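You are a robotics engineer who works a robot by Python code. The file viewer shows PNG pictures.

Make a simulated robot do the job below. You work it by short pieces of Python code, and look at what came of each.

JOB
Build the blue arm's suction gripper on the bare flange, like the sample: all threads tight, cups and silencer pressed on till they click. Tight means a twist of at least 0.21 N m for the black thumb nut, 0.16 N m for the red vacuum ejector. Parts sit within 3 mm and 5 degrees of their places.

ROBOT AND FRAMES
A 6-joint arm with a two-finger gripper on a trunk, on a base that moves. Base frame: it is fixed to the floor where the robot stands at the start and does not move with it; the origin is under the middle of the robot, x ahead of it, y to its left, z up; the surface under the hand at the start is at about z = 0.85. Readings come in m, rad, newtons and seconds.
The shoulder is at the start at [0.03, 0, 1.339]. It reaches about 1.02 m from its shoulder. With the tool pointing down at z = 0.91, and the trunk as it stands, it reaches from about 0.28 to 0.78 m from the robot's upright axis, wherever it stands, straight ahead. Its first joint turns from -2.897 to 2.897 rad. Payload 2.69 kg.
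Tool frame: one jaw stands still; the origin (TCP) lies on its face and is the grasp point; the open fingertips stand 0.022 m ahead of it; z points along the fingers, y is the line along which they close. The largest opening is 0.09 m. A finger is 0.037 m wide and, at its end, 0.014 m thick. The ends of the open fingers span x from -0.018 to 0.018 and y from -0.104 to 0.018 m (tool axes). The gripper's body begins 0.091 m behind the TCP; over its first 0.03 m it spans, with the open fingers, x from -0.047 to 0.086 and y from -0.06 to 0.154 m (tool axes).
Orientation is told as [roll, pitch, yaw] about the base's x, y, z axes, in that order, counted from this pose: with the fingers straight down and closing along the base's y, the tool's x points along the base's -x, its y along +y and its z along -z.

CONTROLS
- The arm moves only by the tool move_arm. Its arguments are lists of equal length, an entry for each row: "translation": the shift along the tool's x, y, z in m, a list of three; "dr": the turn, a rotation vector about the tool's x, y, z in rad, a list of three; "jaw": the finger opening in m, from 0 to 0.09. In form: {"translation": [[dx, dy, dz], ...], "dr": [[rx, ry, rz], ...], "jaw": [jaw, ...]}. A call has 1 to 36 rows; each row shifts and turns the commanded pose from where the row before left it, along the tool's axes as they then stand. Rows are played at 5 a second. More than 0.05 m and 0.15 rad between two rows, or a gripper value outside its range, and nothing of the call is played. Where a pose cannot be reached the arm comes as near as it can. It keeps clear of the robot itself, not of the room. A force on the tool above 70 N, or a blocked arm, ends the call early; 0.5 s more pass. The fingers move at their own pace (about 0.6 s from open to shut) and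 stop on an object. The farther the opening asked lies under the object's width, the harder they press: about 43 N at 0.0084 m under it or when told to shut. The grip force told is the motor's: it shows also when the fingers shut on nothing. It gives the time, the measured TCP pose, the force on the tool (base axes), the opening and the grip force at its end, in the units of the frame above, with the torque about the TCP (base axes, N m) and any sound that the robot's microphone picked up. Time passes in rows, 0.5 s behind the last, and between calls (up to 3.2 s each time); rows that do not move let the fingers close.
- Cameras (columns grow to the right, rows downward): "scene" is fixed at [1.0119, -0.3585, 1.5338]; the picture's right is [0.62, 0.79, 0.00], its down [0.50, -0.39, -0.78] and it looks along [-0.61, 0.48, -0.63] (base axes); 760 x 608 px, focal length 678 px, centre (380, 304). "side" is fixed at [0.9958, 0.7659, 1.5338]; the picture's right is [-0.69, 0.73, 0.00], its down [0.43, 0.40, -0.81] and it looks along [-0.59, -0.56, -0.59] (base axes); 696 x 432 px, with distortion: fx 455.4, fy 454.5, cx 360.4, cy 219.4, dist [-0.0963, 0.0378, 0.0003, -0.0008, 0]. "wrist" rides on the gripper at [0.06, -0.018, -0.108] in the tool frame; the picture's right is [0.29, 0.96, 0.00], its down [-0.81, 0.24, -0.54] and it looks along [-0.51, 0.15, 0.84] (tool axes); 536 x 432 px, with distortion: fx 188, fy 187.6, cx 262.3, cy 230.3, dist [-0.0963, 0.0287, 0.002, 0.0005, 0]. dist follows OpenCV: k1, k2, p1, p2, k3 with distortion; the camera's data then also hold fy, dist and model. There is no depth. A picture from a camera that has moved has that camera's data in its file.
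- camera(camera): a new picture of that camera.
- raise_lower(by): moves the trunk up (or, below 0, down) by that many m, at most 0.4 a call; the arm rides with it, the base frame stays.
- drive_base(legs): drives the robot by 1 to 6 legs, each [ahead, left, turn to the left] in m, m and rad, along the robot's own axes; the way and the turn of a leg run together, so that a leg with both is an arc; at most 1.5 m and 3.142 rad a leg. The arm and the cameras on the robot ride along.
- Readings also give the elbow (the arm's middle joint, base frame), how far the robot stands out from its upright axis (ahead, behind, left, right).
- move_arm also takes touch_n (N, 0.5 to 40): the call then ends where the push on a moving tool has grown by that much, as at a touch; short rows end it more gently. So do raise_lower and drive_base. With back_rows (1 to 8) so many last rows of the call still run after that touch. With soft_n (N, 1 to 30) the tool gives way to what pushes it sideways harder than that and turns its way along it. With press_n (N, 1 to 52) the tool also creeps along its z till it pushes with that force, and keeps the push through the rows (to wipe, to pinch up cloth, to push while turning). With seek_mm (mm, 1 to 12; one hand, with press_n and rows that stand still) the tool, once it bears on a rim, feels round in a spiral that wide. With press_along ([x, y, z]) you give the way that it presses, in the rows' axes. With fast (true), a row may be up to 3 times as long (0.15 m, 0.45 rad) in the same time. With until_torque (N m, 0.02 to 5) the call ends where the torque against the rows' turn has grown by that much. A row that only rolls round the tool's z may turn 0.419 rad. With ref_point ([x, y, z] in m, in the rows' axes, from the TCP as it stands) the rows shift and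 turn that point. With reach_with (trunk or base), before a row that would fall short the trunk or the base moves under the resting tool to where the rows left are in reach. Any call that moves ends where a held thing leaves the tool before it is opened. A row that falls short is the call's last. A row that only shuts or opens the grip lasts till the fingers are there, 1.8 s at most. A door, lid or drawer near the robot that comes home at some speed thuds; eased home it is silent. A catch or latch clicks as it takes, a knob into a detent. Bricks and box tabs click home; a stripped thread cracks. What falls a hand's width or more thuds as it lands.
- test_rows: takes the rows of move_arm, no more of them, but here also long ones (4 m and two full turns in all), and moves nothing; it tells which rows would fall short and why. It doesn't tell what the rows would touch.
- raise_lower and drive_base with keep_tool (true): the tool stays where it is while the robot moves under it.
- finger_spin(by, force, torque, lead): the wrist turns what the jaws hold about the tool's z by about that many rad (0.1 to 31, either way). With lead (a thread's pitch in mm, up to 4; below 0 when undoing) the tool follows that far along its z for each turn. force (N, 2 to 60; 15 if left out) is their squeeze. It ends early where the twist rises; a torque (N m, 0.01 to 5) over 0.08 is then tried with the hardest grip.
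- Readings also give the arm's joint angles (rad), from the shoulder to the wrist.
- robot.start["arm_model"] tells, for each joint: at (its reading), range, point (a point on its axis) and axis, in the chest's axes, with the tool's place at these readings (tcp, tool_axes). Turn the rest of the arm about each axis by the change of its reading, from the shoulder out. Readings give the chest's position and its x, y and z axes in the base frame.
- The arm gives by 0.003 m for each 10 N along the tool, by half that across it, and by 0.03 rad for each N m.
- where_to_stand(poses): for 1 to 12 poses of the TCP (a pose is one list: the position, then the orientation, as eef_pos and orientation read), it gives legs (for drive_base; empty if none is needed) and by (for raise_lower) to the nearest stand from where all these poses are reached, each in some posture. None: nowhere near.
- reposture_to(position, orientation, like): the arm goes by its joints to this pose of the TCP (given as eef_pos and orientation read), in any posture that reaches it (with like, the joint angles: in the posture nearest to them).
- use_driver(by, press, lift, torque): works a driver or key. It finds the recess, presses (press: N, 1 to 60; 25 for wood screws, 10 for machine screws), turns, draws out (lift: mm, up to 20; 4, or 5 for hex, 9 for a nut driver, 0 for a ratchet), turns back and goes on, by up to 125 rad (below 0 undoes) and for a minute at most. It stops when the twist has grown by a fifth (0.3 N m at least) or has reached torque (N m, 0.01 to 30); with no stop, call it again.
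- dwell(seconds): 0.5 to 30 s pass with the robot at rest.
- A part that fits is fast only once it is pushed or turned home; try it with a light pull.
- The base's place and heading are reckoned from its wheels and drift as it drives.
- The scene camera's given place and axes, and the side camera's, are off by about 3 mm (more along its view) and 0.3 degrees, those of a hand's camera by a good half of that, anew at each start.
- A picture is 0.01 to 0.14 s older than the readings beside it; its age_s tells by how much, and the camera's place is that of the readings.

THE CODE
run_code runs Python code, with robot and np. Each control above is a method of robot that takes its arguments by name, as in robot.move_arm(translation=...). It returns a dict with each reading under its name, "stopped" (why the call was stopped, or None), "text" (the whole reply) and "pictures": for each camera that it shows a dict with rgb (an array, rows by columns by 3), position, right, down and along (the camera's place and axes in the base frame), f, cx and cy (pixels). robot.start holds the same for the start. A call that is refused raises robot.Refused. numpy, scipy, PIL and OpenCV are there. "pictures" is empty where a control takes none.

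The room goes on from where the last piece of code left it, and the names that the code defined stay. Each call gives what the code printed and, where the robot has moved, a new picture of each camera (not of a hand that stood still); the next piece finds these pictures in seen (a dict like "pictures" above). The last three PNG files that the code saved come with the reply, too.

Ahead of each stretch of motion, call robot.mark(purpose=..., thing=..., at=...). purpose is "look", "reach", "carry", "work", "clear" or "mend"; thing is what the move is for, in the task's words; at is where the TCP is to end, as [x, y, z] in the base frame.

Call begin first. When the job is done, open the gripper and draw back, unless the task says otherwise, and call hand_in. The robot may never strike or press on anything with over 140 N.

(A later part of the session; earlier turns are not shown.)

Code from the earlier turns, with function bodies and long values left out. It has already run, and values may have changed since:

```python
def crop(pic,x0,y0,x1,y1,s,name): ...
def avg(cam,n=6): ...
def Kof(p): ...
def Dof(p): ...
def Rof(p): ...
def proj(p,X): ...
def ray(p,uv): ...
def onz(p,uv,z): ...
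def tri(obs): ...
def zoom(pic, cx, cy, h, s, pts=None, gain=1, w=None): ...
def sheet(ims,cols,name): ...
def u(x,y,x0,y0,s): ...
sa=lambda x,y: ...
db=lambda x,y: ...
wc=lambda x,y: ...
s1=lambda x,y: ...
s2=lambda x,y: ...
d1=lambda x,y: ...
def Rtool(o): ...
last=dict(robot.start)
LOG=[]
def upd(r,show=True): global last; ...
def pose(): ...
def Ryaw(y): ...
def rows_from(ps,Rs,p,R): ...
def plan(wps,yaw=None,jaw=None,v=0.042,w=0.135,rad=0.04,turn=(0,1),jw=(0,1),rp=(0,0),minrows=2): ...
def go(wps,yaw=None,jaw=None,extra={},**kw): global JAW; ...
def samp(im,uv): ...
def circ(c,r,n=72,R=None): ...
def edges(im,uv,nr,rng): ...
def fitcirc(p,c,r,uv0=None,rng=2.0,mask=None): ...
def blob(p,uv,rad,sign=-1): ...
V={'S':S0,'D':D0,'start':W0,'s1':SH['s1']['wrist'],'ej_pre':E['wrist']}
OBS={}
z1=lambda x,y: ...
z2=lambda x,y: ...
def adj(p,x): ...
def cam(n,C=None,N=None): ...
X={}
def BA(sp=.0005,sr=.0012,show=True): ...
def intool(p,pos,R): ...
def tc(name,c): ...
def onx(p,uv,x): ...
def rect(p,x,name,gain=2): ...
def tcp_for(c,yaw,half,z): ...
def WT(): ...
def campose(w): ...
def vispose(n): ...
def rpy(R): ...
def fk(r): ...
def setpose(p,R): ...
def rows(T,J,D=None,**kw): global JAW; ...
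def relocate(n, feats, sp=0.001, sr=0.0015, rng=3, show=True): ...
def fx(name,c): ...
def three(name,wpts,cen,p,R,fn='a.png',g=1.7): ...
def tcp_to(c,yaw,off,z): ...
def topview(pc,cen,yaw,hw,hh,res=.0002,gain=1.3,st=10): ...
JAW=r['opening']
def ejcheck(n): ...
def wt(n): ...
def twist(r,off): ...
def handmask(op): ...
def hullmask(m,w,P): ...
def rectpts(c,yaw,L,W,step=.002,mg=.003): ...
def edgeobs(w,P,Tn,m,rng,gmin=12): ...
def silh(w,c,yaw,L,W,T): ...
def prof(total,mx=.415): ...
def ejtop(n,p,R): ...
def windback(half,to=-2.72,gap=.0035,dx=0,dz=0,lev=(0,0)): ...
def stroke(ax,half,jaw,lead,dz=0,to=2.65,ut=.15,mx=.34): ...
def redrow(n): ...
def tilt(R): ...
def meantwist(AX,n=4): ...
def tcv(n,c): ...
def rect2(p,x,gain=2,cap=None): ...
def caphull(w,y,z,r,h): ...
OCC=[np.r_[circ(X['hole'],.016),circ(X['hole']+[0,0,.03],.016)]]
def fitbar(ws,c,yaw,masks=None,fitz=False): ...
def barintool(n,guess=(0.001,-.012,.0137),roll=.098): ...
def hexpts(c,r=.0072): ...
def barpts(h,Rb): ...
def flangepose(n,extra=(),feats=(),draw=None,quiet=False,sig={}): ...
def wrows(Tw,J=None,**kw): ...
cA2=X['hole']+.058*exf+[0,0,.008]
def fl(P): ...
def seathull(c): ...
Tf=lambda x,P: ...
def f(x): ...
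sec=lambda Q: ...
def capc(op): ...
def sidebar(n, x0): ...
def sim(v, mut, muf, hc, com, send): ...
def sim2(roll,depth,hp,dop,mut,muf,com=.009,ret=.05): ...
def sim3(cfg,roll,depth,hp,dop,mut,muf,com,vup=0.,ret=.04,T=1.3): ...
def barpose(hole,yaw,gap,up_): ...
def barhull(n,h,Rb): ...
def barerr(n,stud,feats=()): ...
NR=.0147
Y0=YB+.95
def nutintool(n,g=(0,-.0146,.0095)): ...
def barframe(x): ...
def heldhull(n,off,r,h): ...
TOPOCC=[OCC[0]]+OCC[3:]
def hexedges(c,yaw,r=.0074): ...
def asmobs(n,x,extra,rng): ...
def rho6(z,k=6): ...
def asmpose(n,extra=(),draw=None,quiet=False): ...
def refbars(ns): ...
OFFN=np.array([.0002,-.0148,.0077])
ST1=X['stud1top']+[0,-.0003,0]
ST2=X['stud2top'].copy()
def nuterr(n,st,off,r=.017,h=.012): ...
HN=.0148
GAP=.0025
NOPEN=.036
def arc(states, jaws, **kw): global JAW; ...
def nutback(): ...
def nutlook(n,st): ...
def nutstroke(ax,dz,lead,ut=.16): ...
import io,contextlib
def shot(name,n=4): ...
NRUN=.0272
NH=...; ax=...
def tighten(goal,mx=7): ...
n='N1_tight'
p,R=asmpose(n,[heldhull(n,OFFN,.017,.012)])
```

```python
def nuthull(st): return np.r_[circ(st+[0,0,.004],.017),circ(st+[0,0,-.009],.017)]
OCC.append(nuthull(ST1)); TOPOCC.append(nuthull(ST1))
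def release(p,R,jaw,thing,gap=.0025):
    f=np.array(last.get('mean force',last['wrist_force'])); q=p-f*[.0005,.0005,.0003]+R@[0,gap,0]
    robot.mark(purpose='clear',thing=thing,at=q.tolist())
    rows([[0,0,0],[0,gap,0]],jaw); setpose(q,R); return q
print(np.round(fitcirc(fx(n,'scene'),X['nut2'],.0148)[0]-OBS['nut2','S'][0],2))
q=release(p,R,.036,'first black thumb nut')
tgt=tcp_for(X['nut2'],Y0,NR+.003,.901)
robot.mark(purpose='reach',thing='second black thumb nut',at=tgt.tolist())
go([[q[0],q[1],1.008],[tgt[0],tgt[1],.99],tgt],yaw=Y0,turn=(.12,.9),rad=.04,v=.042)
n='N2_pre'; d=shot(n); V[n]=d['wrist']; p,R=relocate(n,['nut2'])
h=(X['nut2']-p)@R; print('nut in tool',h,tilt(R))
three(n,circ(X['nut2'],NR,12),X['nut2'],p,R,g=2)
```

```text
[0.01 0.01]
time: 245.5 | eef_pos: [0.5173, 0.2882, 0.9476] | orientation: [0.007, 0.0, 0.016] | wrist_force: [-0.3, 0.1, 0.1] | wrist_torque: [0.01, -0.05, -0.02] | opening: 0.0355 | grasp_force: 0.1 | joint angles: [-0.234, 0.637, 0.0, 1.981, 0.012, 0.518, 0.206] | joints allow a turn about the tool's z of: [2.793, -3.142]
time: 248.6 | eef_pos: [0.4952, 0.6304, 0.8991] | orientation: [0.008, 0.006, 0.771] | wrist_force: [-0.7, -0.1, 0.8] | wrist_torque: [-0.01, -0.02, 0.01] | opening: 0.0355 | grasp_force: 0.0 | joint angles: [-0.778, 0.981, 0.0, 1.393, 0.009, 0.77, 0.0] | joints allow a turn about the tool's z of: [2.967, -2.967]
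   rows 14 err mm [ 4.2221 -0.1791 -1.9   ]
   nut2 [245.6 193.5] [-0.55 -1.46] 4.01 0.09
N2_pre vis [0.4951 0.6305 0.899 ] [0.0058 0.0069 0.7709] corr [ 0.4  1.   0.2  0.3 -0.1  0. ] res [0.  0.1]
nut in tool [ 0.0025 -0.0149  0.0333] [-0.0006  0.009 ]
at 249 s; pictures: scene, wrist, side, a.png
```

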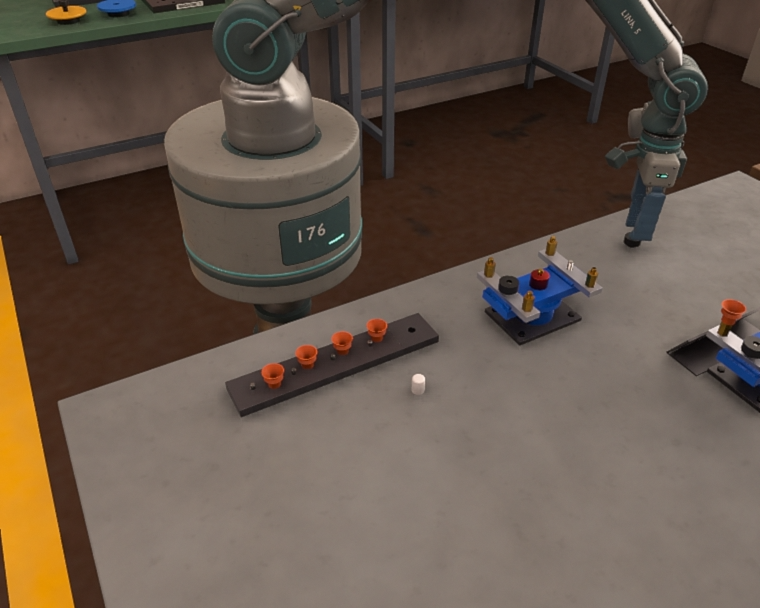

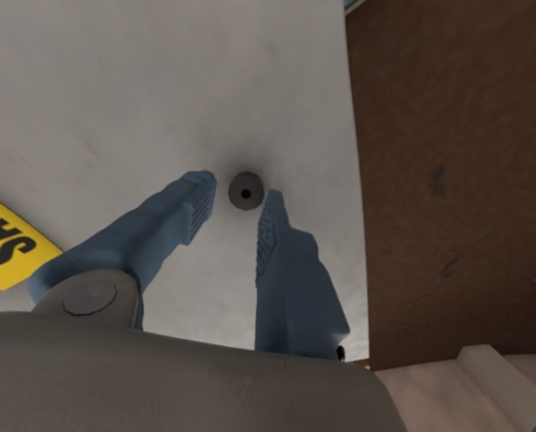

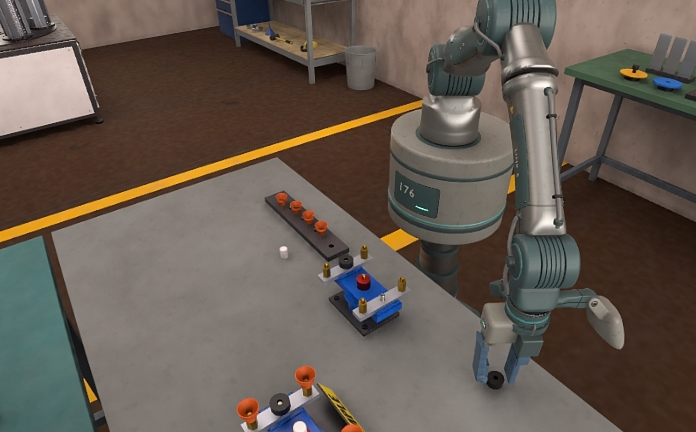

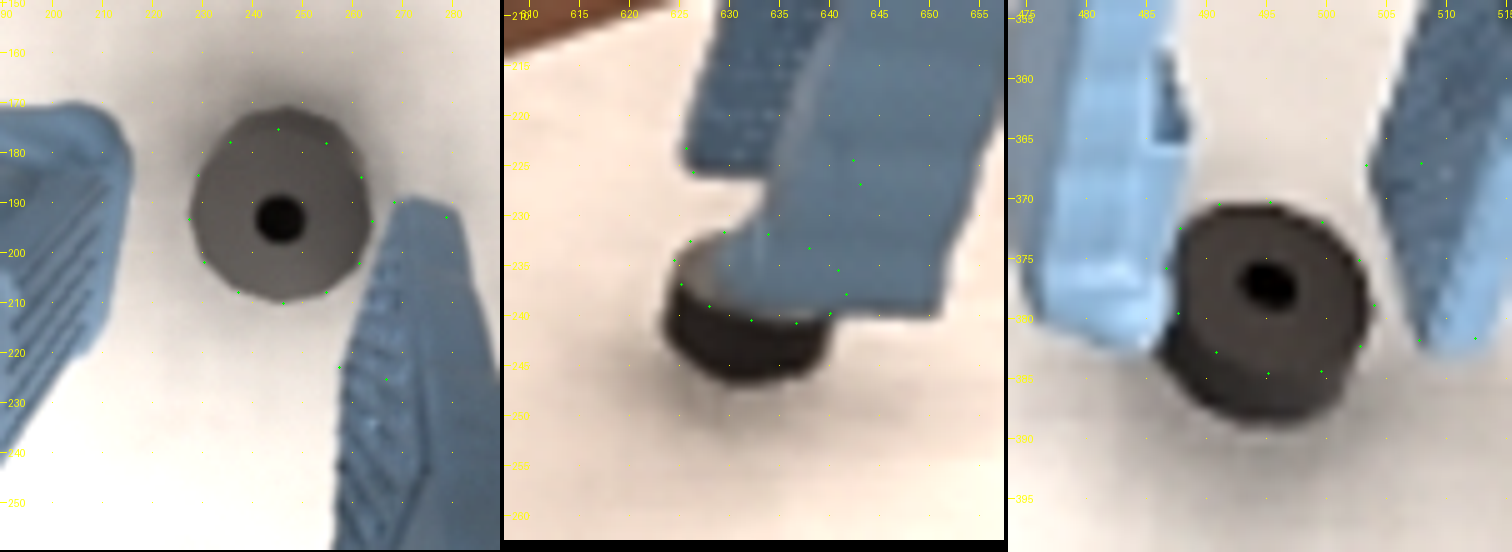

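```python
robot.mark(purpose='reach',thing='second black thumb nut',at=tcp_for(X['nut2'],Y0,NR,.874).tolist())
lv=np.array([0,-.004,0])@R
r=rows([[.0018,.002,.002],[.0004,.0003,.007],[0,0,.010],[0,0,.006],[0,-.002,0],[0,0,0],[0,0,0]],[JAW]*6+[.0235],[lv]+[[0,0,0]]*6)
n='N2_g'; d=shot(n); V[n]=d['wrist']; p,R=vispose(n); c,q=nutintool(n)
D=fx(n,'side'); cd=blob(D,proj(D,X['nut2'])[0],3.8); print((tri([(D,cd),(cam(n),c)])[0]-p)@R)
if .0275<r['opening']<.031 and r['grasp_force']>15:
    OFFN=onz(WT(),c,.008); print(OFFN)
    setpose(p,R); tgt=tcp_to(ST2,Y0,OFFN,.968)
    robot.mark(purpose='carry',thing='second black thumb nut',at=tgt.tolist())
    go([[p[0],p[1],.985],[tgt[0],tgt[1],1.003],tgt],yaw=Y0,rad=.04,v=.038,rp=rpy(R)[:2]*.5)
    e,p,R=nuterr('N2_hov',ST2,OFFN); n='N2_hov'; c,q=nutintool(n)
    D=fx(n,'side'); cd=blob(D,proj(D,p+R@OFFN)[0],3.4); print((tri([(D,cd),(cam(n),c)])[0]-p)@R)
```

```text
time: 250.9 | eef_pos: [0.4922, 0.6289, 0.8763] | orientation: [-0.001, 0.005, 0.77] | wrist_force: [-0.5, 0.4, 1.1] | mean force: [0.07, 0.19, 0.18] | wrist_torque: [0.03, -0.01, 0.0] | opening: 0.0279 | grasp_force: 21.0 | joint angles: [-0.782, 1.016, 0.0, 1.395, -0.002, 0.731, 0.012] | joints allow a turn about the tool's z of: [2.967, -2.967]
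nut hole [242.9829 208.6814] 0.00401 [ 0.0008 -0.0145  0.0095] rim [242.8949 208.7084] 0.01454 0.21
[-0.0006 -0.0137  0.0116]
[ 0.0015 -0.0145  0.008 ]
time: 253.7 | eef_pos: [0.526, 0.4006, 0.9677] | orientation: [-0.001, -0.003, 0.783] | wrist_force: [0.2, 0.9, -0.5] | wrist_torque: [0.02, 0.0, 0.01] | opening: 0.0279 | grasp_force: 20.9 | joint angles: [-0.433, 0.67, 0.0, 1.822, 0.0, 0.642, -0.351] | joints allow a turn about the tool's z of: [3.316, -2.618]
   rows 12 err mm [-2.0507  2.1176 -0.3   ]
N2_hov pose [0.5271 0.4006 0.9678] [-0.002  -0.0022  0.7826] corr [ 0.4 -0.4 -1.  -0.4  1.2 -0.7] n {'F': 74, 'A': 43, 'B': 52} med 0.11
target in tool [ 0.0024 -0.0166  0.0341] err [ 0.9 -2.1] tilt [ 0.0002 -0.003 ]
nut hole [242.9207 208.7433] 0.00408 [ 0.0007 -0.0145  0.0095] rim [242.9589 208.6723] 0.01451 0.21
[ 0.0002 -0.0143  0.0105]
at 254 s; pictures: scene, wrist, side, a.png
```

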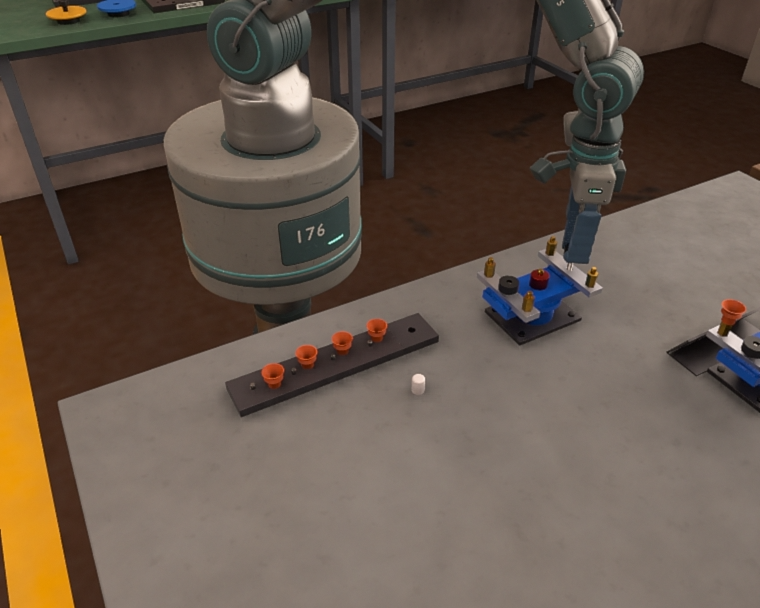

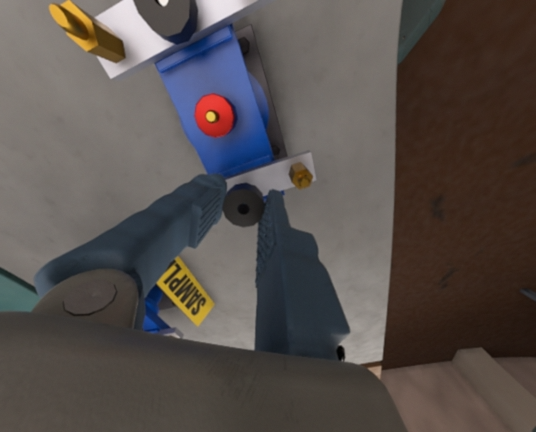

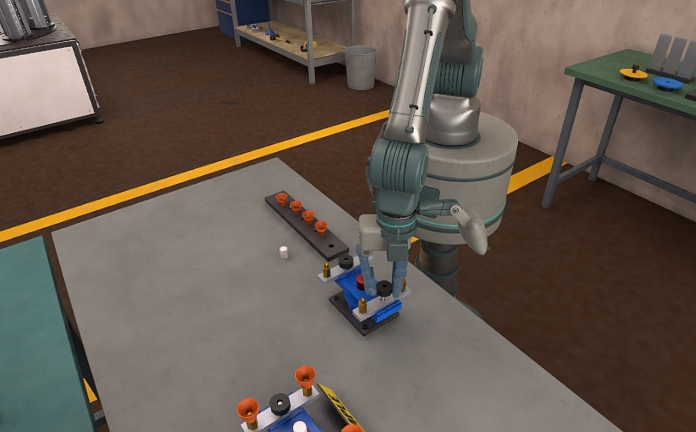

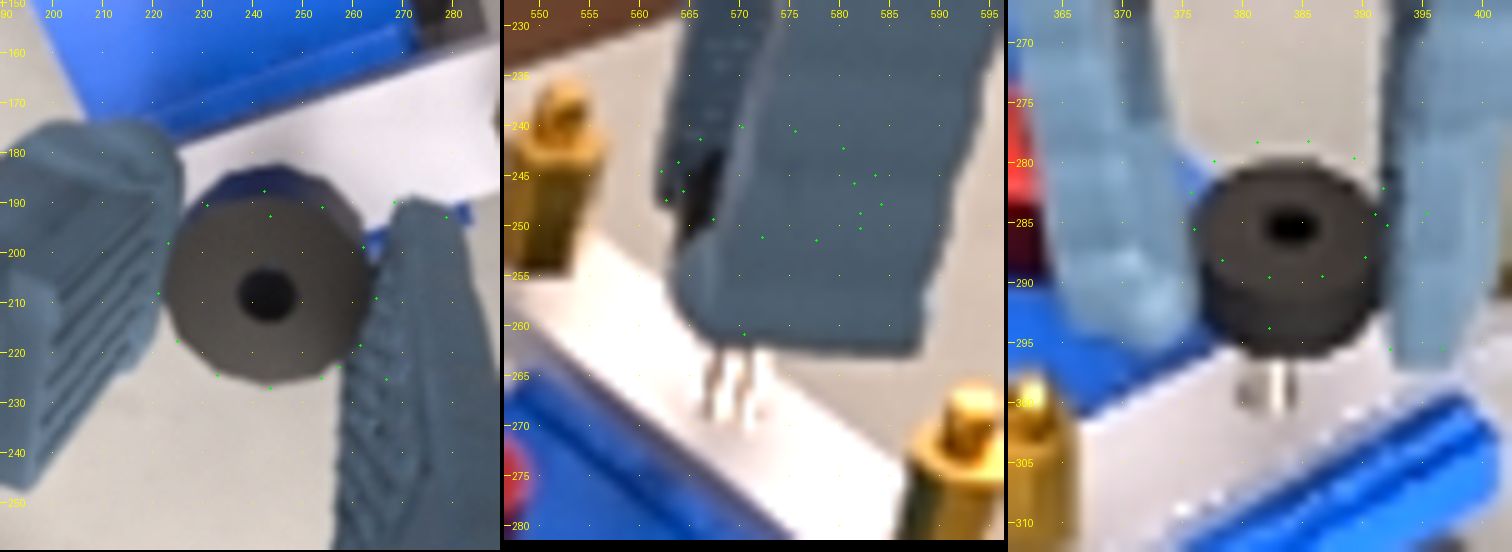

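```python
OFFN=np.array([.0002,-.0144,.0105]); e=(ST2-p)@R-OFFN
robot.mark(purpose='carry',thing='second black thumb nut',at=tcp_to(ST2,Y0,OFFN,.954).tolist())
rows([[e[0]*.5,e[1]*.5,.0015],[e[0]*.35,e[1]*.35,.0018]],JAW)
e,p,R=nuterr('N2_h2',ST2,OFFN)
if np.hypot(*e[:2])<.0018:
    rows([[e[0]*.8,e[1]*.8,.0003]]+[[0,0,.001]]*3+[[0,0,.0016]]*3+[[0,0,.001]]*6,JAW,touch_n=4)
    e,p,R=nuterr('N2_h3',ST2,OFFN)
```

```text
time: 254.3 | eef_pos: [0.5273, 0.3955, 0.962] | orientation: [0.0, -0.005, 0.783] | wrist_force: [-0.7, 0.0, -0.8] | wrist_torque: [0.01, -0.04, 0.0] | opening: 0.0279 | grasp_force: 21.5 | joint angles: [-0.426, 0.677, 0.0, 1.827, 0.0, 0.632, -0.358] | joints allow a turn about the tool's z of: [3.316, -2.618]
N2_h2 pose [0.5274 0.3973 0.964 ] [-0.0014 -0.0029  0.7819] corr [ 0.6  1.5 -0.4  0.1  1.2 -0.7] n {'F': 72, 'A': 39, 'B': 56} med 0.11
target in tool [ 0.0003 -0.0141  0.0303] err [0.1 0.3] tilt [ 0.001 -0.003]
time: 255.9 | eef_pos: [0.5265, 0.3959, 0.9611] | orientation: [0.0, -0.005, 0.783] | wrist_force: [0.2, 0.9, 0.3] | wrist_torque: [0.01, -0.01, 0.01] | opening: 0.0279 | grasp_force: 21.3 | joint angles: [-0.426, 0.677, 0.0, 1.829, 0.002, 0.627, -0.36] | joints allow a turn about the tool's z of: [3.316, -2.618] | stopped in row 6: the force on the tool changed by as much as was asked; the commanded pose now lies on the row's line, as far along as the tool got
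N2_h3 pose [0.5275 0.3967 0.962 ] [-0.002  -0.0024  0.7814] corr [-0.4  0.5 -0.  -0.   1.  -0.1] n {'F': 73, 'A': 37, 'B': 56} med 0.11
target in tool [ 0.     -0.0136  0.0283] err [-0.2  0.8] tilt [ 0.0003 -0.0031]
at 256 s; pictures: scene, wrist, side, a.png
```

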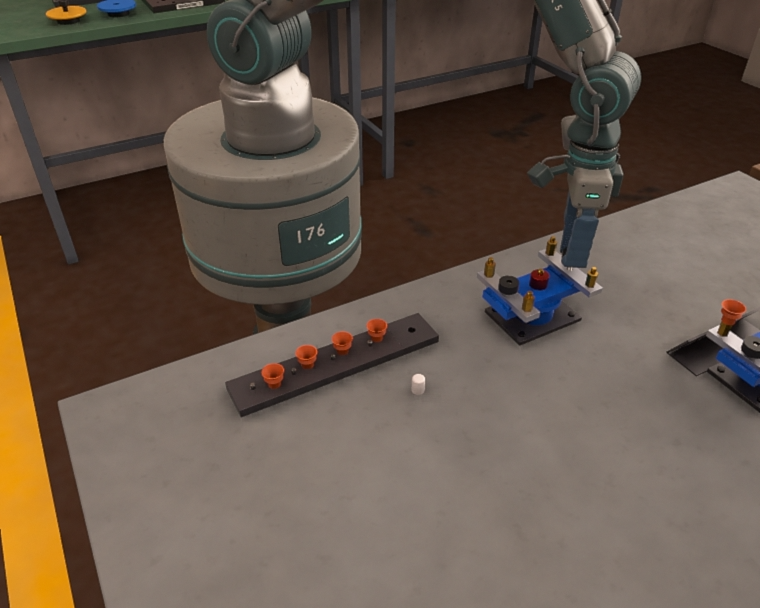

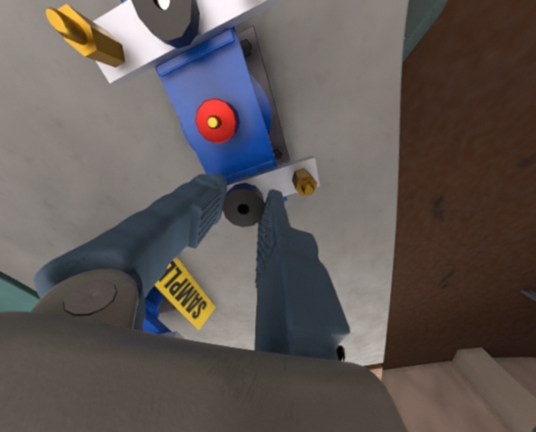

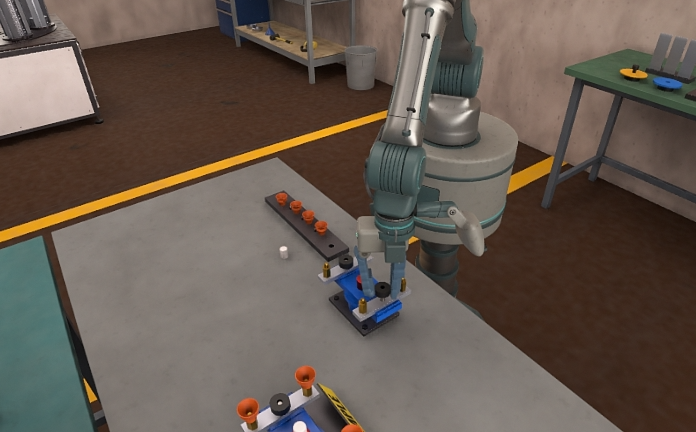

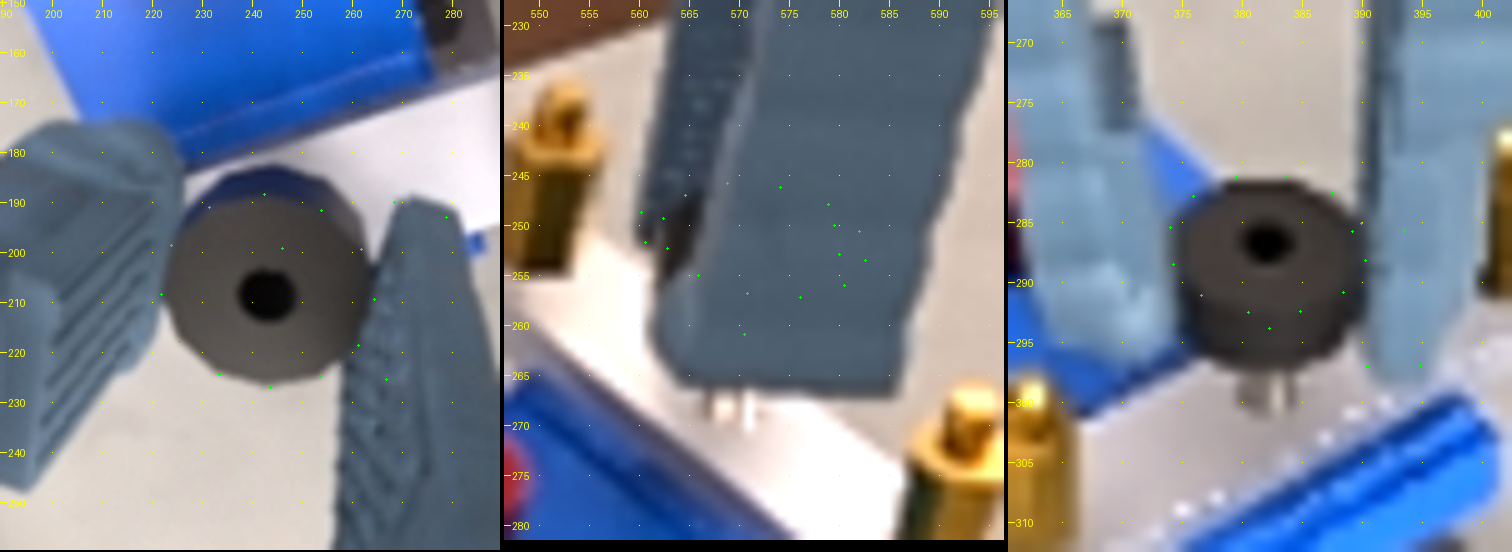

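```python
rows([[0,.001,0]],JAW)
rows([[0,0,0]]*3,JAW,press_n=6,seek_mm=2)
e,p,R=nuterr('N2_h4',ST2,OFFN); nutintool('N2_h4')
```

```text
time: 256.4 | eef_pos: [0.5265, 0.3965, 0.9617] | orientation: [-0.001, -0.005, 0.783] | wrist_force: [1.2, -0.5, -0.2] | wrist_torque: [-0.02, -0.04, -0.02] | opening: 0.0279 | grasp_force: 21.1 | joint angles: [-0.426, 0.677, 0.0, 1.833, 0.0, 0.625, -0.358] | joints allow a turn about the tool's z of: [3.316, -2.618]
time: 262.9 | eef_pos: [0.5261, 0.3974, 0.9521] | orientation: [0.001, -0.002, 0.791] | wrist_force: [1.4, -2.9, 1.8] | mean force: [0.56, 1.68, 4.56] | wrist_torque: [-0.1, -0.03, -0.05] | opening: 0.0279 | grasp_force: 21.1 | joint angles: [-0.428, 0.695, 0.0, 1.827, -0.002, 0.614, -0.361] | joints allow a turn about the tool's z of: [3.316, -2.618] | the tool went since the first touch: [-0.0001, 0.0, -0.0001] | stopped in row 3: it sank and bears again, or is held from two sides; the commanded pose is now the measured one
N2_h4 pose [0.5268 0.3974 0.9533] [-0.0019  0.0002  0.7892] corr [0.  0.9 0.1 0.3 0.3 0.2] n {'F': 72, 'A': 34, 'B': 41} med 0.12
target in tool [ 0.     -0.0146  0.0196] err [-0.2 -0.2] tilt [-0.0014 -0.0012]
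nut hole [242.7309 208.929 ] 0.00405 [ 0.0005 -0.0146  0.0095] rim [242.6679 208.8875] 0.01451 0.2
at 263 s; pictures: scene, wrist, side, a.png
```

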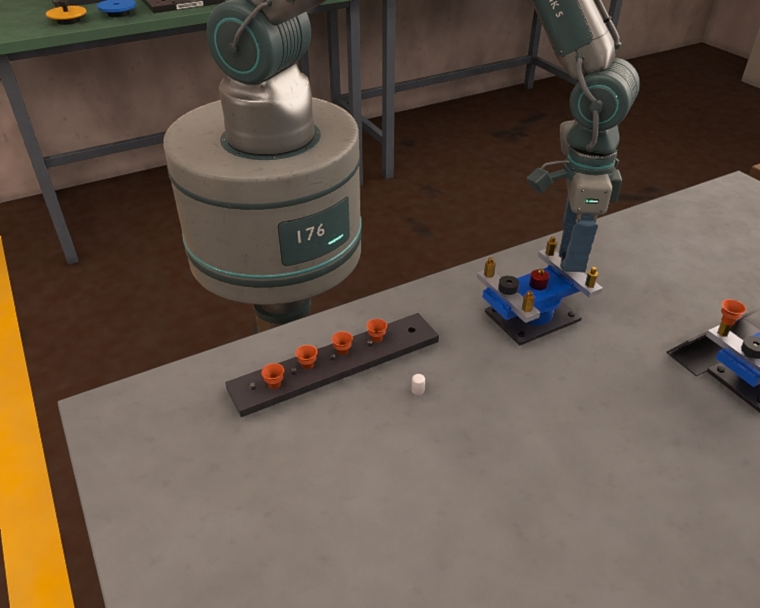

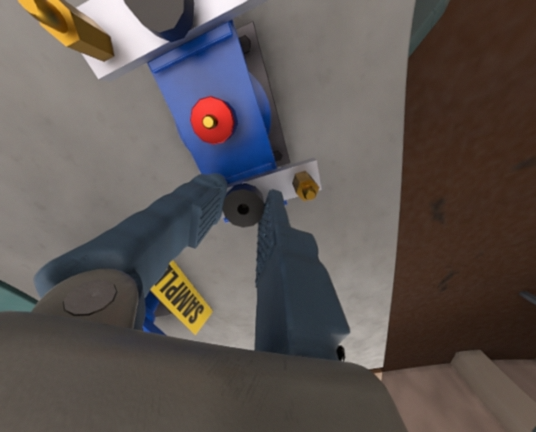

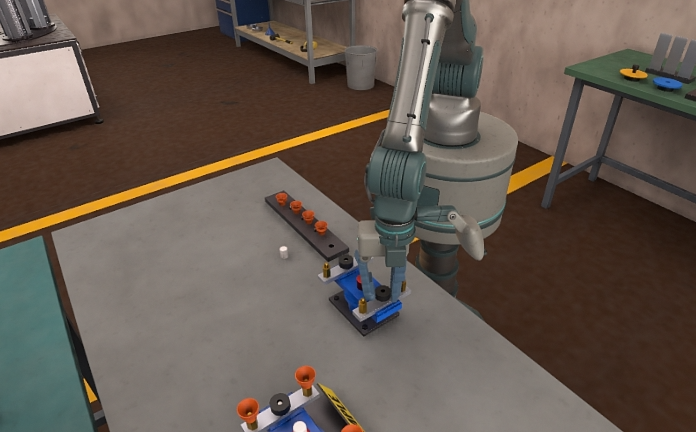

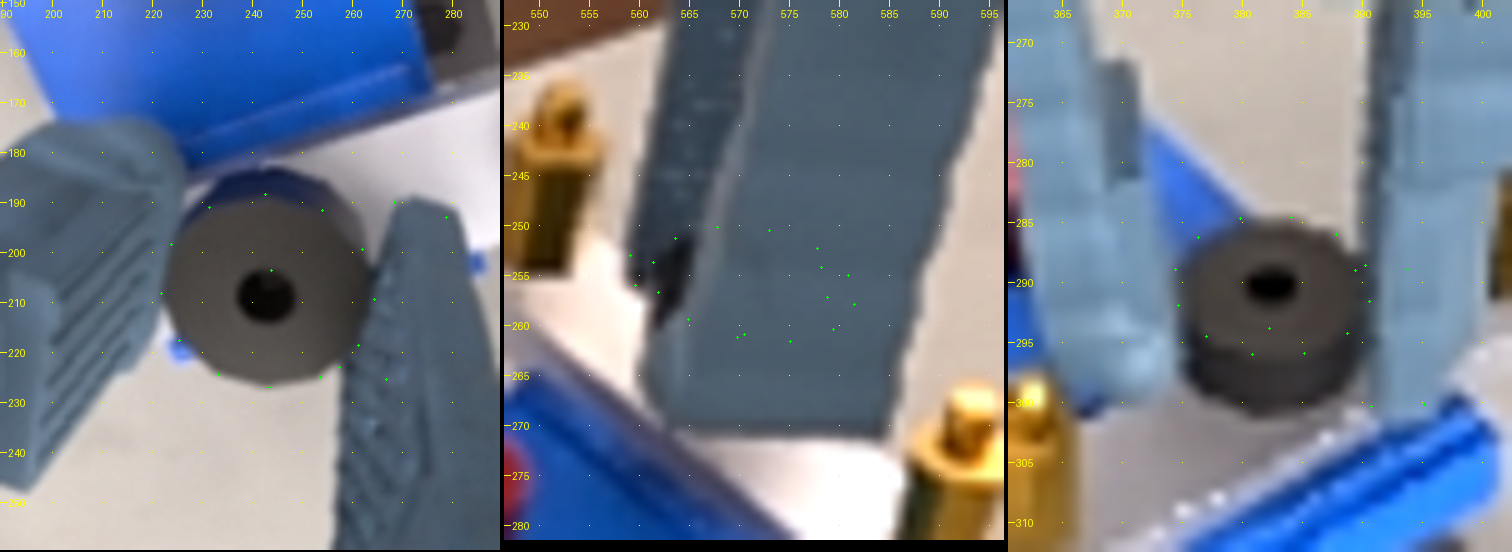

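```python
def nutlook(n,st):
    shot(n,3); p,R=asmpose(n,[np.r_[circ(st+[0,0,NH-.014],.017),circ(st+[0,0,NH-.026],.017)]],quiet=True); w=cam(n)
    c2,r2,_=fitcirc(w,st+[0,0,NH-.0141],.01466,rng=1.8,mask=lambda n:abs(n[:,1])>.3)
    zs=np.arange(.012,.03,.0001); uv=proj(w,st+np.outer(zs-.0141,[0,0,1])); k=np.linalg.norm(uv-c2,axis=1).argmin()
    h=max(NH+.3*np.clip(zs[k]-NH,-.0015,.0015),.0181)
    ax=(st+[0,0,h-.0141]-p)@R; print('  nut top over bar',round(zs[k],4),round(h,4),'in tool',ax,'tip over bar',round(p[2]-.0243-cA2[2],4),'tilt',tilt(R)); return h,ax,p,R
def nutstroke(ax,dz,lead,ut=.16):
    c=np.cumsum([.2,.375,.375,.375,.375,.2]); g=GAP+(-ax[1]-HN-GAP)*.5
    return arc([(0,g,-dz,-ax[0]*.3),(0,0,0),(0,0,0)]+[(x,0,lead*x/6.283) for x in c],[NOPEN]+[NRUN]*7,fast=True,until_torque=ut)
robot.mark(purpose='work',thing='second black thumb nut',at=tcp_to(ST2,Y0-1.,OFFN,.946).tolist())
NOPEN=.035; NRUN=.027
r=arc([(i*.146,0,0) for i in range(14)],[JAW]*13,press_n=2.5,until_torque=.25)
NH=.0232
for i in range(18):
    if r['stopped'] or r['grasp_force']<3: break
    r=nutback()
    if r['stopped']: break
    NH,ax,p,R=nutlook('N2_b',ST2)
    if abs(ax[0])>.003 or abs(ax[1]+HN+GAP)>.003: print('off'); break
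    r=nutstroke(ax,float(np.clip((ax[2]-.0088)*.4,-.001,.0006)),.00125); NH-=.00036
three('N2_b',circ(p+R@ax,NR,12),ST2+[0,0,.005],p,R)
```

```text
t 265.9 yaw -1.115 z 0.9529 open 0.0279 20.7  []   F tool [-1.6 -4.1 -3.2] twist about axis -0.043
  t 268.9 yaw 0.79 z 0.951 open 0.0353 0.0  []   F tool [0.5 0.2 0.7] twist about axis -0.003
  nut top over bar 0.0221 0.0229 in tool [-0.0005 -0.0166  0.01  ] tip over bar 0.0085 tilt [ 0.0026 -0.0058]
  t 271.1 yaw -1.121 z 0.9516 open 0.0291 9.1  []   F tool [-0.2 -2.6 -0.4] twist about axis 0.047
  t 273.2 yaw 0.786 z 0.9504 open 0.0349 0.0  []   F tool [0.3 0.6 0.2] twist about axis 0.054
  nut top over bar 0.0225 0.0225 in tool [-0.0001 -0.0187  0.0092] tip over bar 0.0074 tilt [ 0.0009 -0.0072]
  t 275.5 yaw -1.127 z 0.9506 open 0.0291 8.1  []   F tool [ 0.3 -3.3  0.9] twist about axis -0.015
  t 277.6 yaw 0.801 z 0.9514 open 0.0352 0.0  []   F tool [-0.4 -0.1  0.4] twist about axis -0.015
  nut top over bar 0.0217 0.022 in tool [ 0.0003 -0.0172  0.01  ] tip over bar 0.0077 tilt [-0.0007 -0.0037]
  t 279.7 yaw -1.119 z 0.9504 open 0.0289 8.1  []   F tool [ 0.6 -2.5  0.7] twist about axis 0.019
  t 281.9 yaw 0.79 z 0.9496 open 0.0349 0.0  []   F tool [-0.5 -0.1 -0.3] twist about axis -0.027
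  nut top over bar 0.0215 0.0216 in tool [ 0.0004 -0.0169  0.0087] tip over bar 0.006 tilt [-0.0001 -0.0024]
  t 284.2 yaw -1.115 z 0.9495 open 0.0292 10.3  []   F tool [-0.6 -5.9 -0.2] twist about axis 0.051
  t 287.2 yaw 0.794 z 0.9502 open 0.035 0.1  []   F tool [-0.2  0.6  0.5] twist about axis 0.027
  nut top over bar 0.0212 0.0212 in tool [-0.0004 -0.0182  0.0096] tip over bar 0.0065 tilt [ 0.0016 -0.0059]
  t 289.4 yaw -1.119 z 0.9484 open 0.0287 6.4  []   F tool [-0.4 -2.6  0.1] twist about axis 0.034
  t 291.5 yaw 0.788 z 0.9494 open 0.0349 0.0  []   F tool [ 0.4  0.8 -0.2] twist about axis -0.014
  nut top over bar 0.0204 0.0207 in tool [-0.0001 -0.0175  0.0094] tip over bar 0.0057 tilt [ 0.     -0.0056]
  t 293.7 yaw -1.122 z 0.9474 open 0.0292 10.7  []   F tool [-2.3 -3.2 -2. ] twist about axis -0.004
  t 296.6 yaw 0.795 z 0.9484 open 0.0353 0.1  []   F tool [ 0.5 -0.3  0.3] twist about axis 0.007
  nut top over bar 0.0204 0.0204 in tool [-0.0006 -0.0173  0.0085] tip over bar 0.0046 tilt [ 0.0011 -0.0055]
  t 298.9 yaw -1.125 z 0.9483 open 0.0287 7.0  []   F tool [ 0.2 -4.8 -0.3] twist about axis 0.023
  t 301.8 yaw 0.795 z 0.9479 open 0.0351 0.0  []   F tool [0.  0.  0.2] twist about axis 0.0
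  nut top over bar 0.02 0.02 in tool [ 0.001  -0.0182  0.0095] tip over bar 0.0052 tilt [ 0.0025 -0.0064]
  t 304.0 yaw -1.116 z 0.9479 open 0.0292 10.6  []   F tool [-1.6 -2.8 -1.2] twist about axis 0.026
  t 306.0 yaw 0.794 z 0.9461 open 0.0352 0.2  []   F tool [ 0.  -0.6 -0.5] twist about axis 0.01
  nut top over bar 0.0195 0.0196 in tool [ 0.0006 -0.0167  0.0085] tip over bar 0.0037 tilt [-0.003  -0.0063]
  t 308.2 yaw -1.123 z 0.9477 open 0.0283 6.4  []   F tool [ 2.6 -2.  -1.5] twist about axis 0.009
  t 310.2 yaw 0.799 z 0.9468 open 0.0345 0.1  []   F tool [ 0.8  0.3 -0.2] twist about axis 0.003
  nut top over bar 0.0184 0.019 in tool [-0.0006 -0.0189  0.0092] tip over bar 0.004 tilt [ 0.0045 -0.0004]
  t 312.4 yaw -1.118 z 0.9478 open 0.0292 10.4  []   F tool [-1.  -3.8  0. ] twist about axis -0.005
  t 314.6 yaw 0.794 z 0.9456 open 0.0352 0.1  []   F tool [ 0.1 -0.6 -0.3] twist about axis 0.032
  nut top over bar 0.019 0.0187 in tool [ 0.     -0.0164  0.0085] tip over bar 0.003 tilt [0.0006 0.0001]
  t 316.7 yaw -1.119 z 0.9466 open 0.029 6.6  []   F tool [-2.6 -3.7 -2. ] twist about axis -0.009
  t 319.6 yaw 0.797 z 0.9456 open 0.0344 0.1  []   F tool [-0.3 -0.4  0. ] twist about axis -0.045
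  nut top over bar 0.0183 0.0184 in tool [ 0.0003 -0.0181  0.0079] tip over bar 0.002 tilt [ 0.0068 -0.0043]
  t 321.8 yaw -1.118 z 0.9445 open 0.0291 10.7  []   F tool [-2.3 -2.1 -1. ] twist about axis -0.014
  t 324.0 yaw 0.787 z 0.9468 open 0.0353 0.1  []   F tool [-0.1  0.5  0.5] twist about axis 0.009
  nut top over bar 0.0183 0.0181 in tool [ 0.0007 -0.0167  0.0087] tip over bar 0.0025 tilt [ 0.0014 -0.004 ]
  t 326.6 yaw -1.114 z 0.9454 open 0.029 9.0  []   F tool [-0.1 -2.6 -1.2] twist about axis 0.119
  t 328.7 yaw 0.79 z 0.9452 open 0.0353 0.1  []   F tool [-0.4 -0.5 -0.6] twist about axis -0.005
  nut top over bar 0.0179 0.0181 in tool [ 0.0005 -0.0171  0.0081] tip over bar 0.0019 tilt [ 0.002  -0.0059]
  t 331.2 yaw -1.123 z 0.9451 open 0.0288 8.8  []   F tool [ 1.3 -1.1  0.6] twist about axis 0.09
  t 333.3 yaw 0.786 z 0.9458 open 0.0349 0.0  []   F tool [-0.4 -0.4  0.4] twist about axis -0.026
  nut top over bar 0.0179 0.0181 in tool [-0.0004 -0.0177  0.0083] tip over bar 0.0021 tilt [ 0.0026 -0.0045]
  t 336.2 yaw -1.116 z 0.9457 open 0.0288 7.9  []   F tool [-1.4 -1.7 -0.3] twist about axis 0.059
  t 338.3 yaw 0.788 z 0.9442 open 0.0349 0.0  []   F tool [-0.4  0.1  0.1] twist about axis -0.016
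  nut top over bar 0.0179 0.0181 in tool [-0.0001 -0.0183  0.0082] tip over bar 0.0021 tilt [0.0027 0.0032]
  t 340.6 yaw -0.149 z 0.9455 open 0.0286 9.2 stopped in row 7: the torque grew by the amount asked; the commanded pose is now the measured one []   F tool [-2.   0.2 -0.2] twist about axis 0.011
at 341 s; pictures: scene, wrist, side, a.png
```

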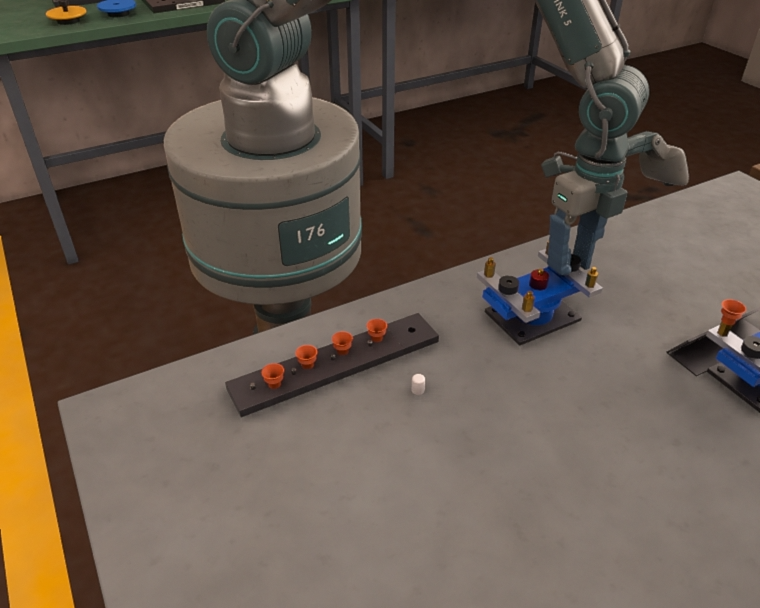

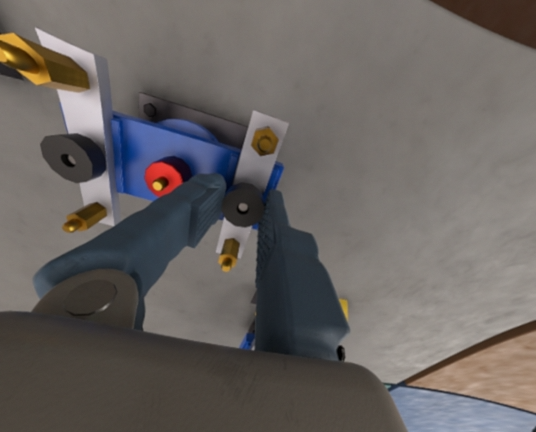

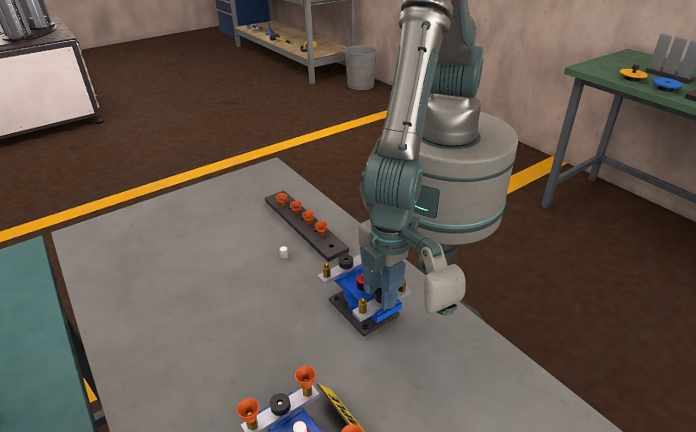

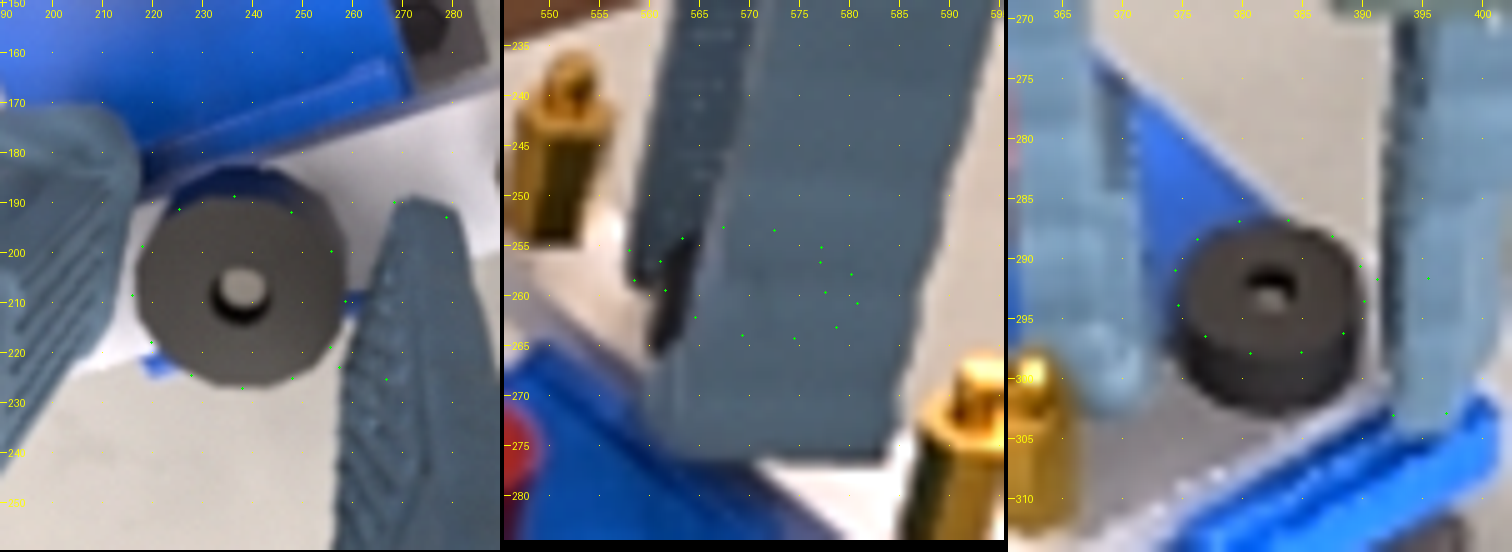

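```python
robot.mark(purpose='work',thing='second black thumb nut',at=last['eef_pos'])
ts=tighten(.29)
if not last['stopped'] and ts[-1]<.34:
    r=arc([(0,0,0),(.02,0,0),(.04,0,0)],[.020]*2,until_torque=.18)
meantwist([0,-HN,0],1)
n='N2_tight'; shot(n); p,R=asmpose(n,[heldhull(n,OFFN,.017,.012)]); print((ST2+[0,0,.004]-p)@R)
print(np.round(fitcirc(fx(n,'scene'),X['sil'],.0087)[0]-OBS['sil','S'][0],2),X['sil'])
sheet([zoom(V['ej_s1'],450,340,60,6,None,1.3,w=85),zoom(V['B_t2'],425,138,30,12,None,1.,w=36)],1,'a.png')
```

```text
t 342.6 yaw -0.232 z 0.9465 open 0.0281 39.4 stopped in row 5: the torque grew by the amount asked; the commanded pose is now the measured one []   F tool [ 0.2 -1.7 -0.8] twist about axis -0.027
   F tool [ 0.7 -1.5 -1.5] twist about axis 0.0
mean twist 0.00022569282347673948
N2_tight pose [0.5414 0.4009 0.9465] [ 0.0039  0.0007 -0.2323] corr [ 0.8  0.4 -0.6  0.2 -0.4  0.7] n {'F': 44, 'A': 70, 'B': 66} med 0.1
[ 0.0009 -0.0144  0.0087]
[-0.07  0.02] [0.5353 0.0868 0.8704]
at 343 s; pictures: scene, wrist, side, a.png
```

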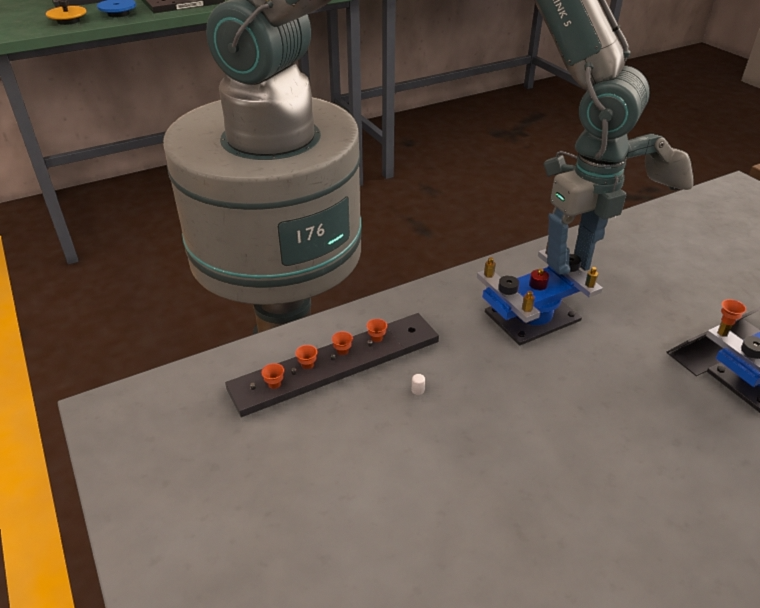

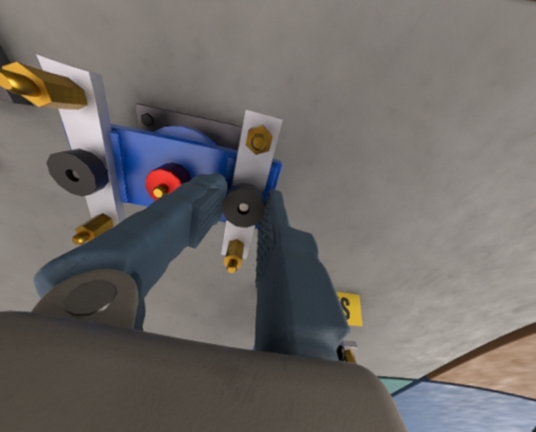

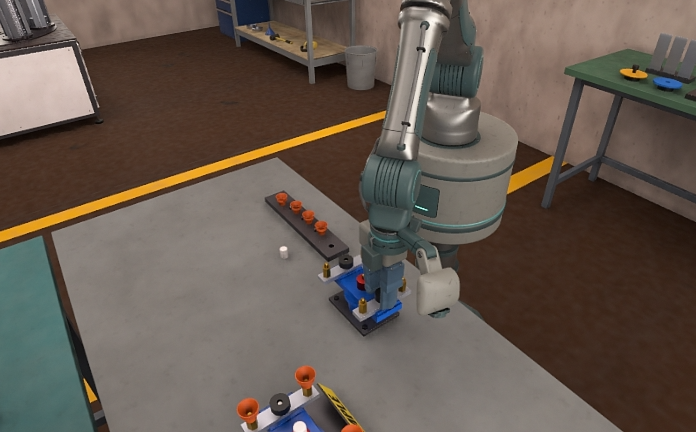

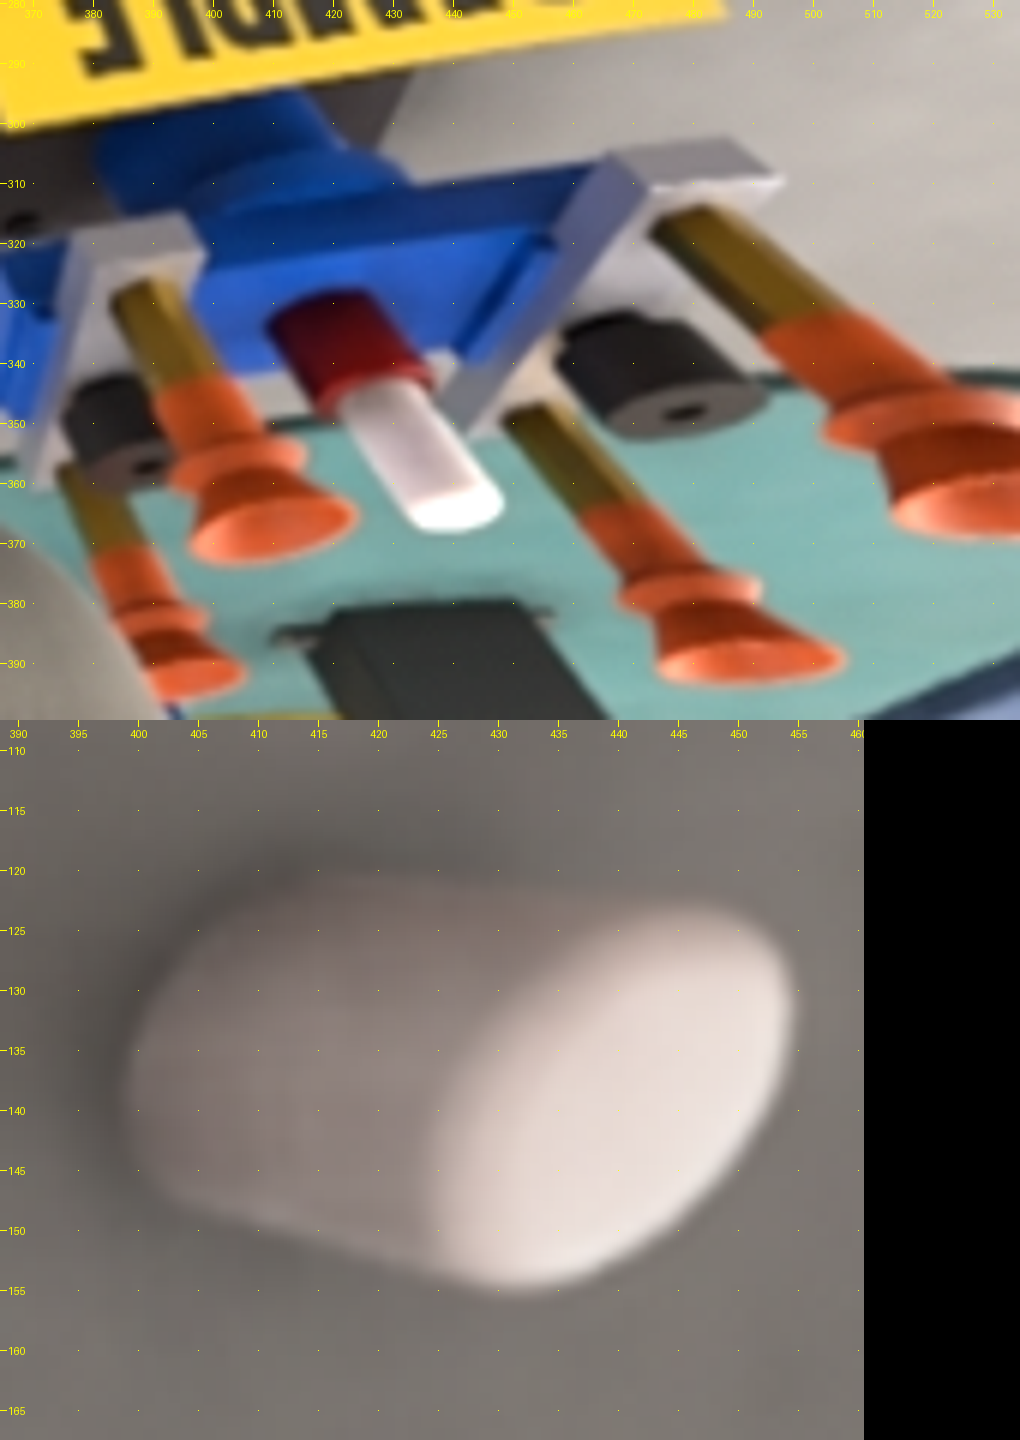

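```python
keys=set(); 
for r in LOG: keys|=set(r)
print(keys)
for s in(.035,.02,.02,.02):
    r=arc([(0,0,0),(s/2,0,0),(s,0,0)],[.020]*2,until_torque=.42)
    with contextlib.redirect_stdout(io.StringIO()): t=twist(r,[0,-HN,0])
    if t>.27 or r['stopped']: break
meantwist([0,-HN,0],1)
n='N2_tight'; shot(n); p,R=asmpose(n,[heldhull(n,OFFN,.017,.012)])
```

```text
{'stands out', 'time', 'chest axes', 'grasp_force', 'stopped in row 7', 'fingers rolled', 'the tool went since the first touch', 'text', 'wrist_torque', 'stopped in row 12', 'joint angles', 'robot x, y, heading', 'wrist_force', 'mean force', 'stopped in row 11', 'stopped', 'stopped in row 5', 'trunk travel left (down, up)', 'stopped in row 9', 'eef_pos', 'orientation', 'strokes', 'stopped in row 3', 'a touch in row 11; it went on from row 12', 'elbow', 'opening', 'chest position', 'stopped in row 6', 'stopped in row 14', "joints allow a turn about the tool's z of"}
  t 343.7 yaw -0.247 z 0.9465 open 0.0281 39.3  []   F tool [ 1.8 -0.7 -1.3] twist about axis 0.447
   F tool [ 0.8 -1.8 -1.8] twist about axis 0.262
mean twist 0.261852503578717
N2_tight pose [0.5416 0.4008 0.9465] [ 0.004   0.0031 -0.2492] corr [ 0.3 -0.5 -0.3  0.3  0.2 -0.1] n {'F': 45, 'A': 70, 'B': 65} med 0.1
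at 344 s; pictures: scene, wrist, side
```

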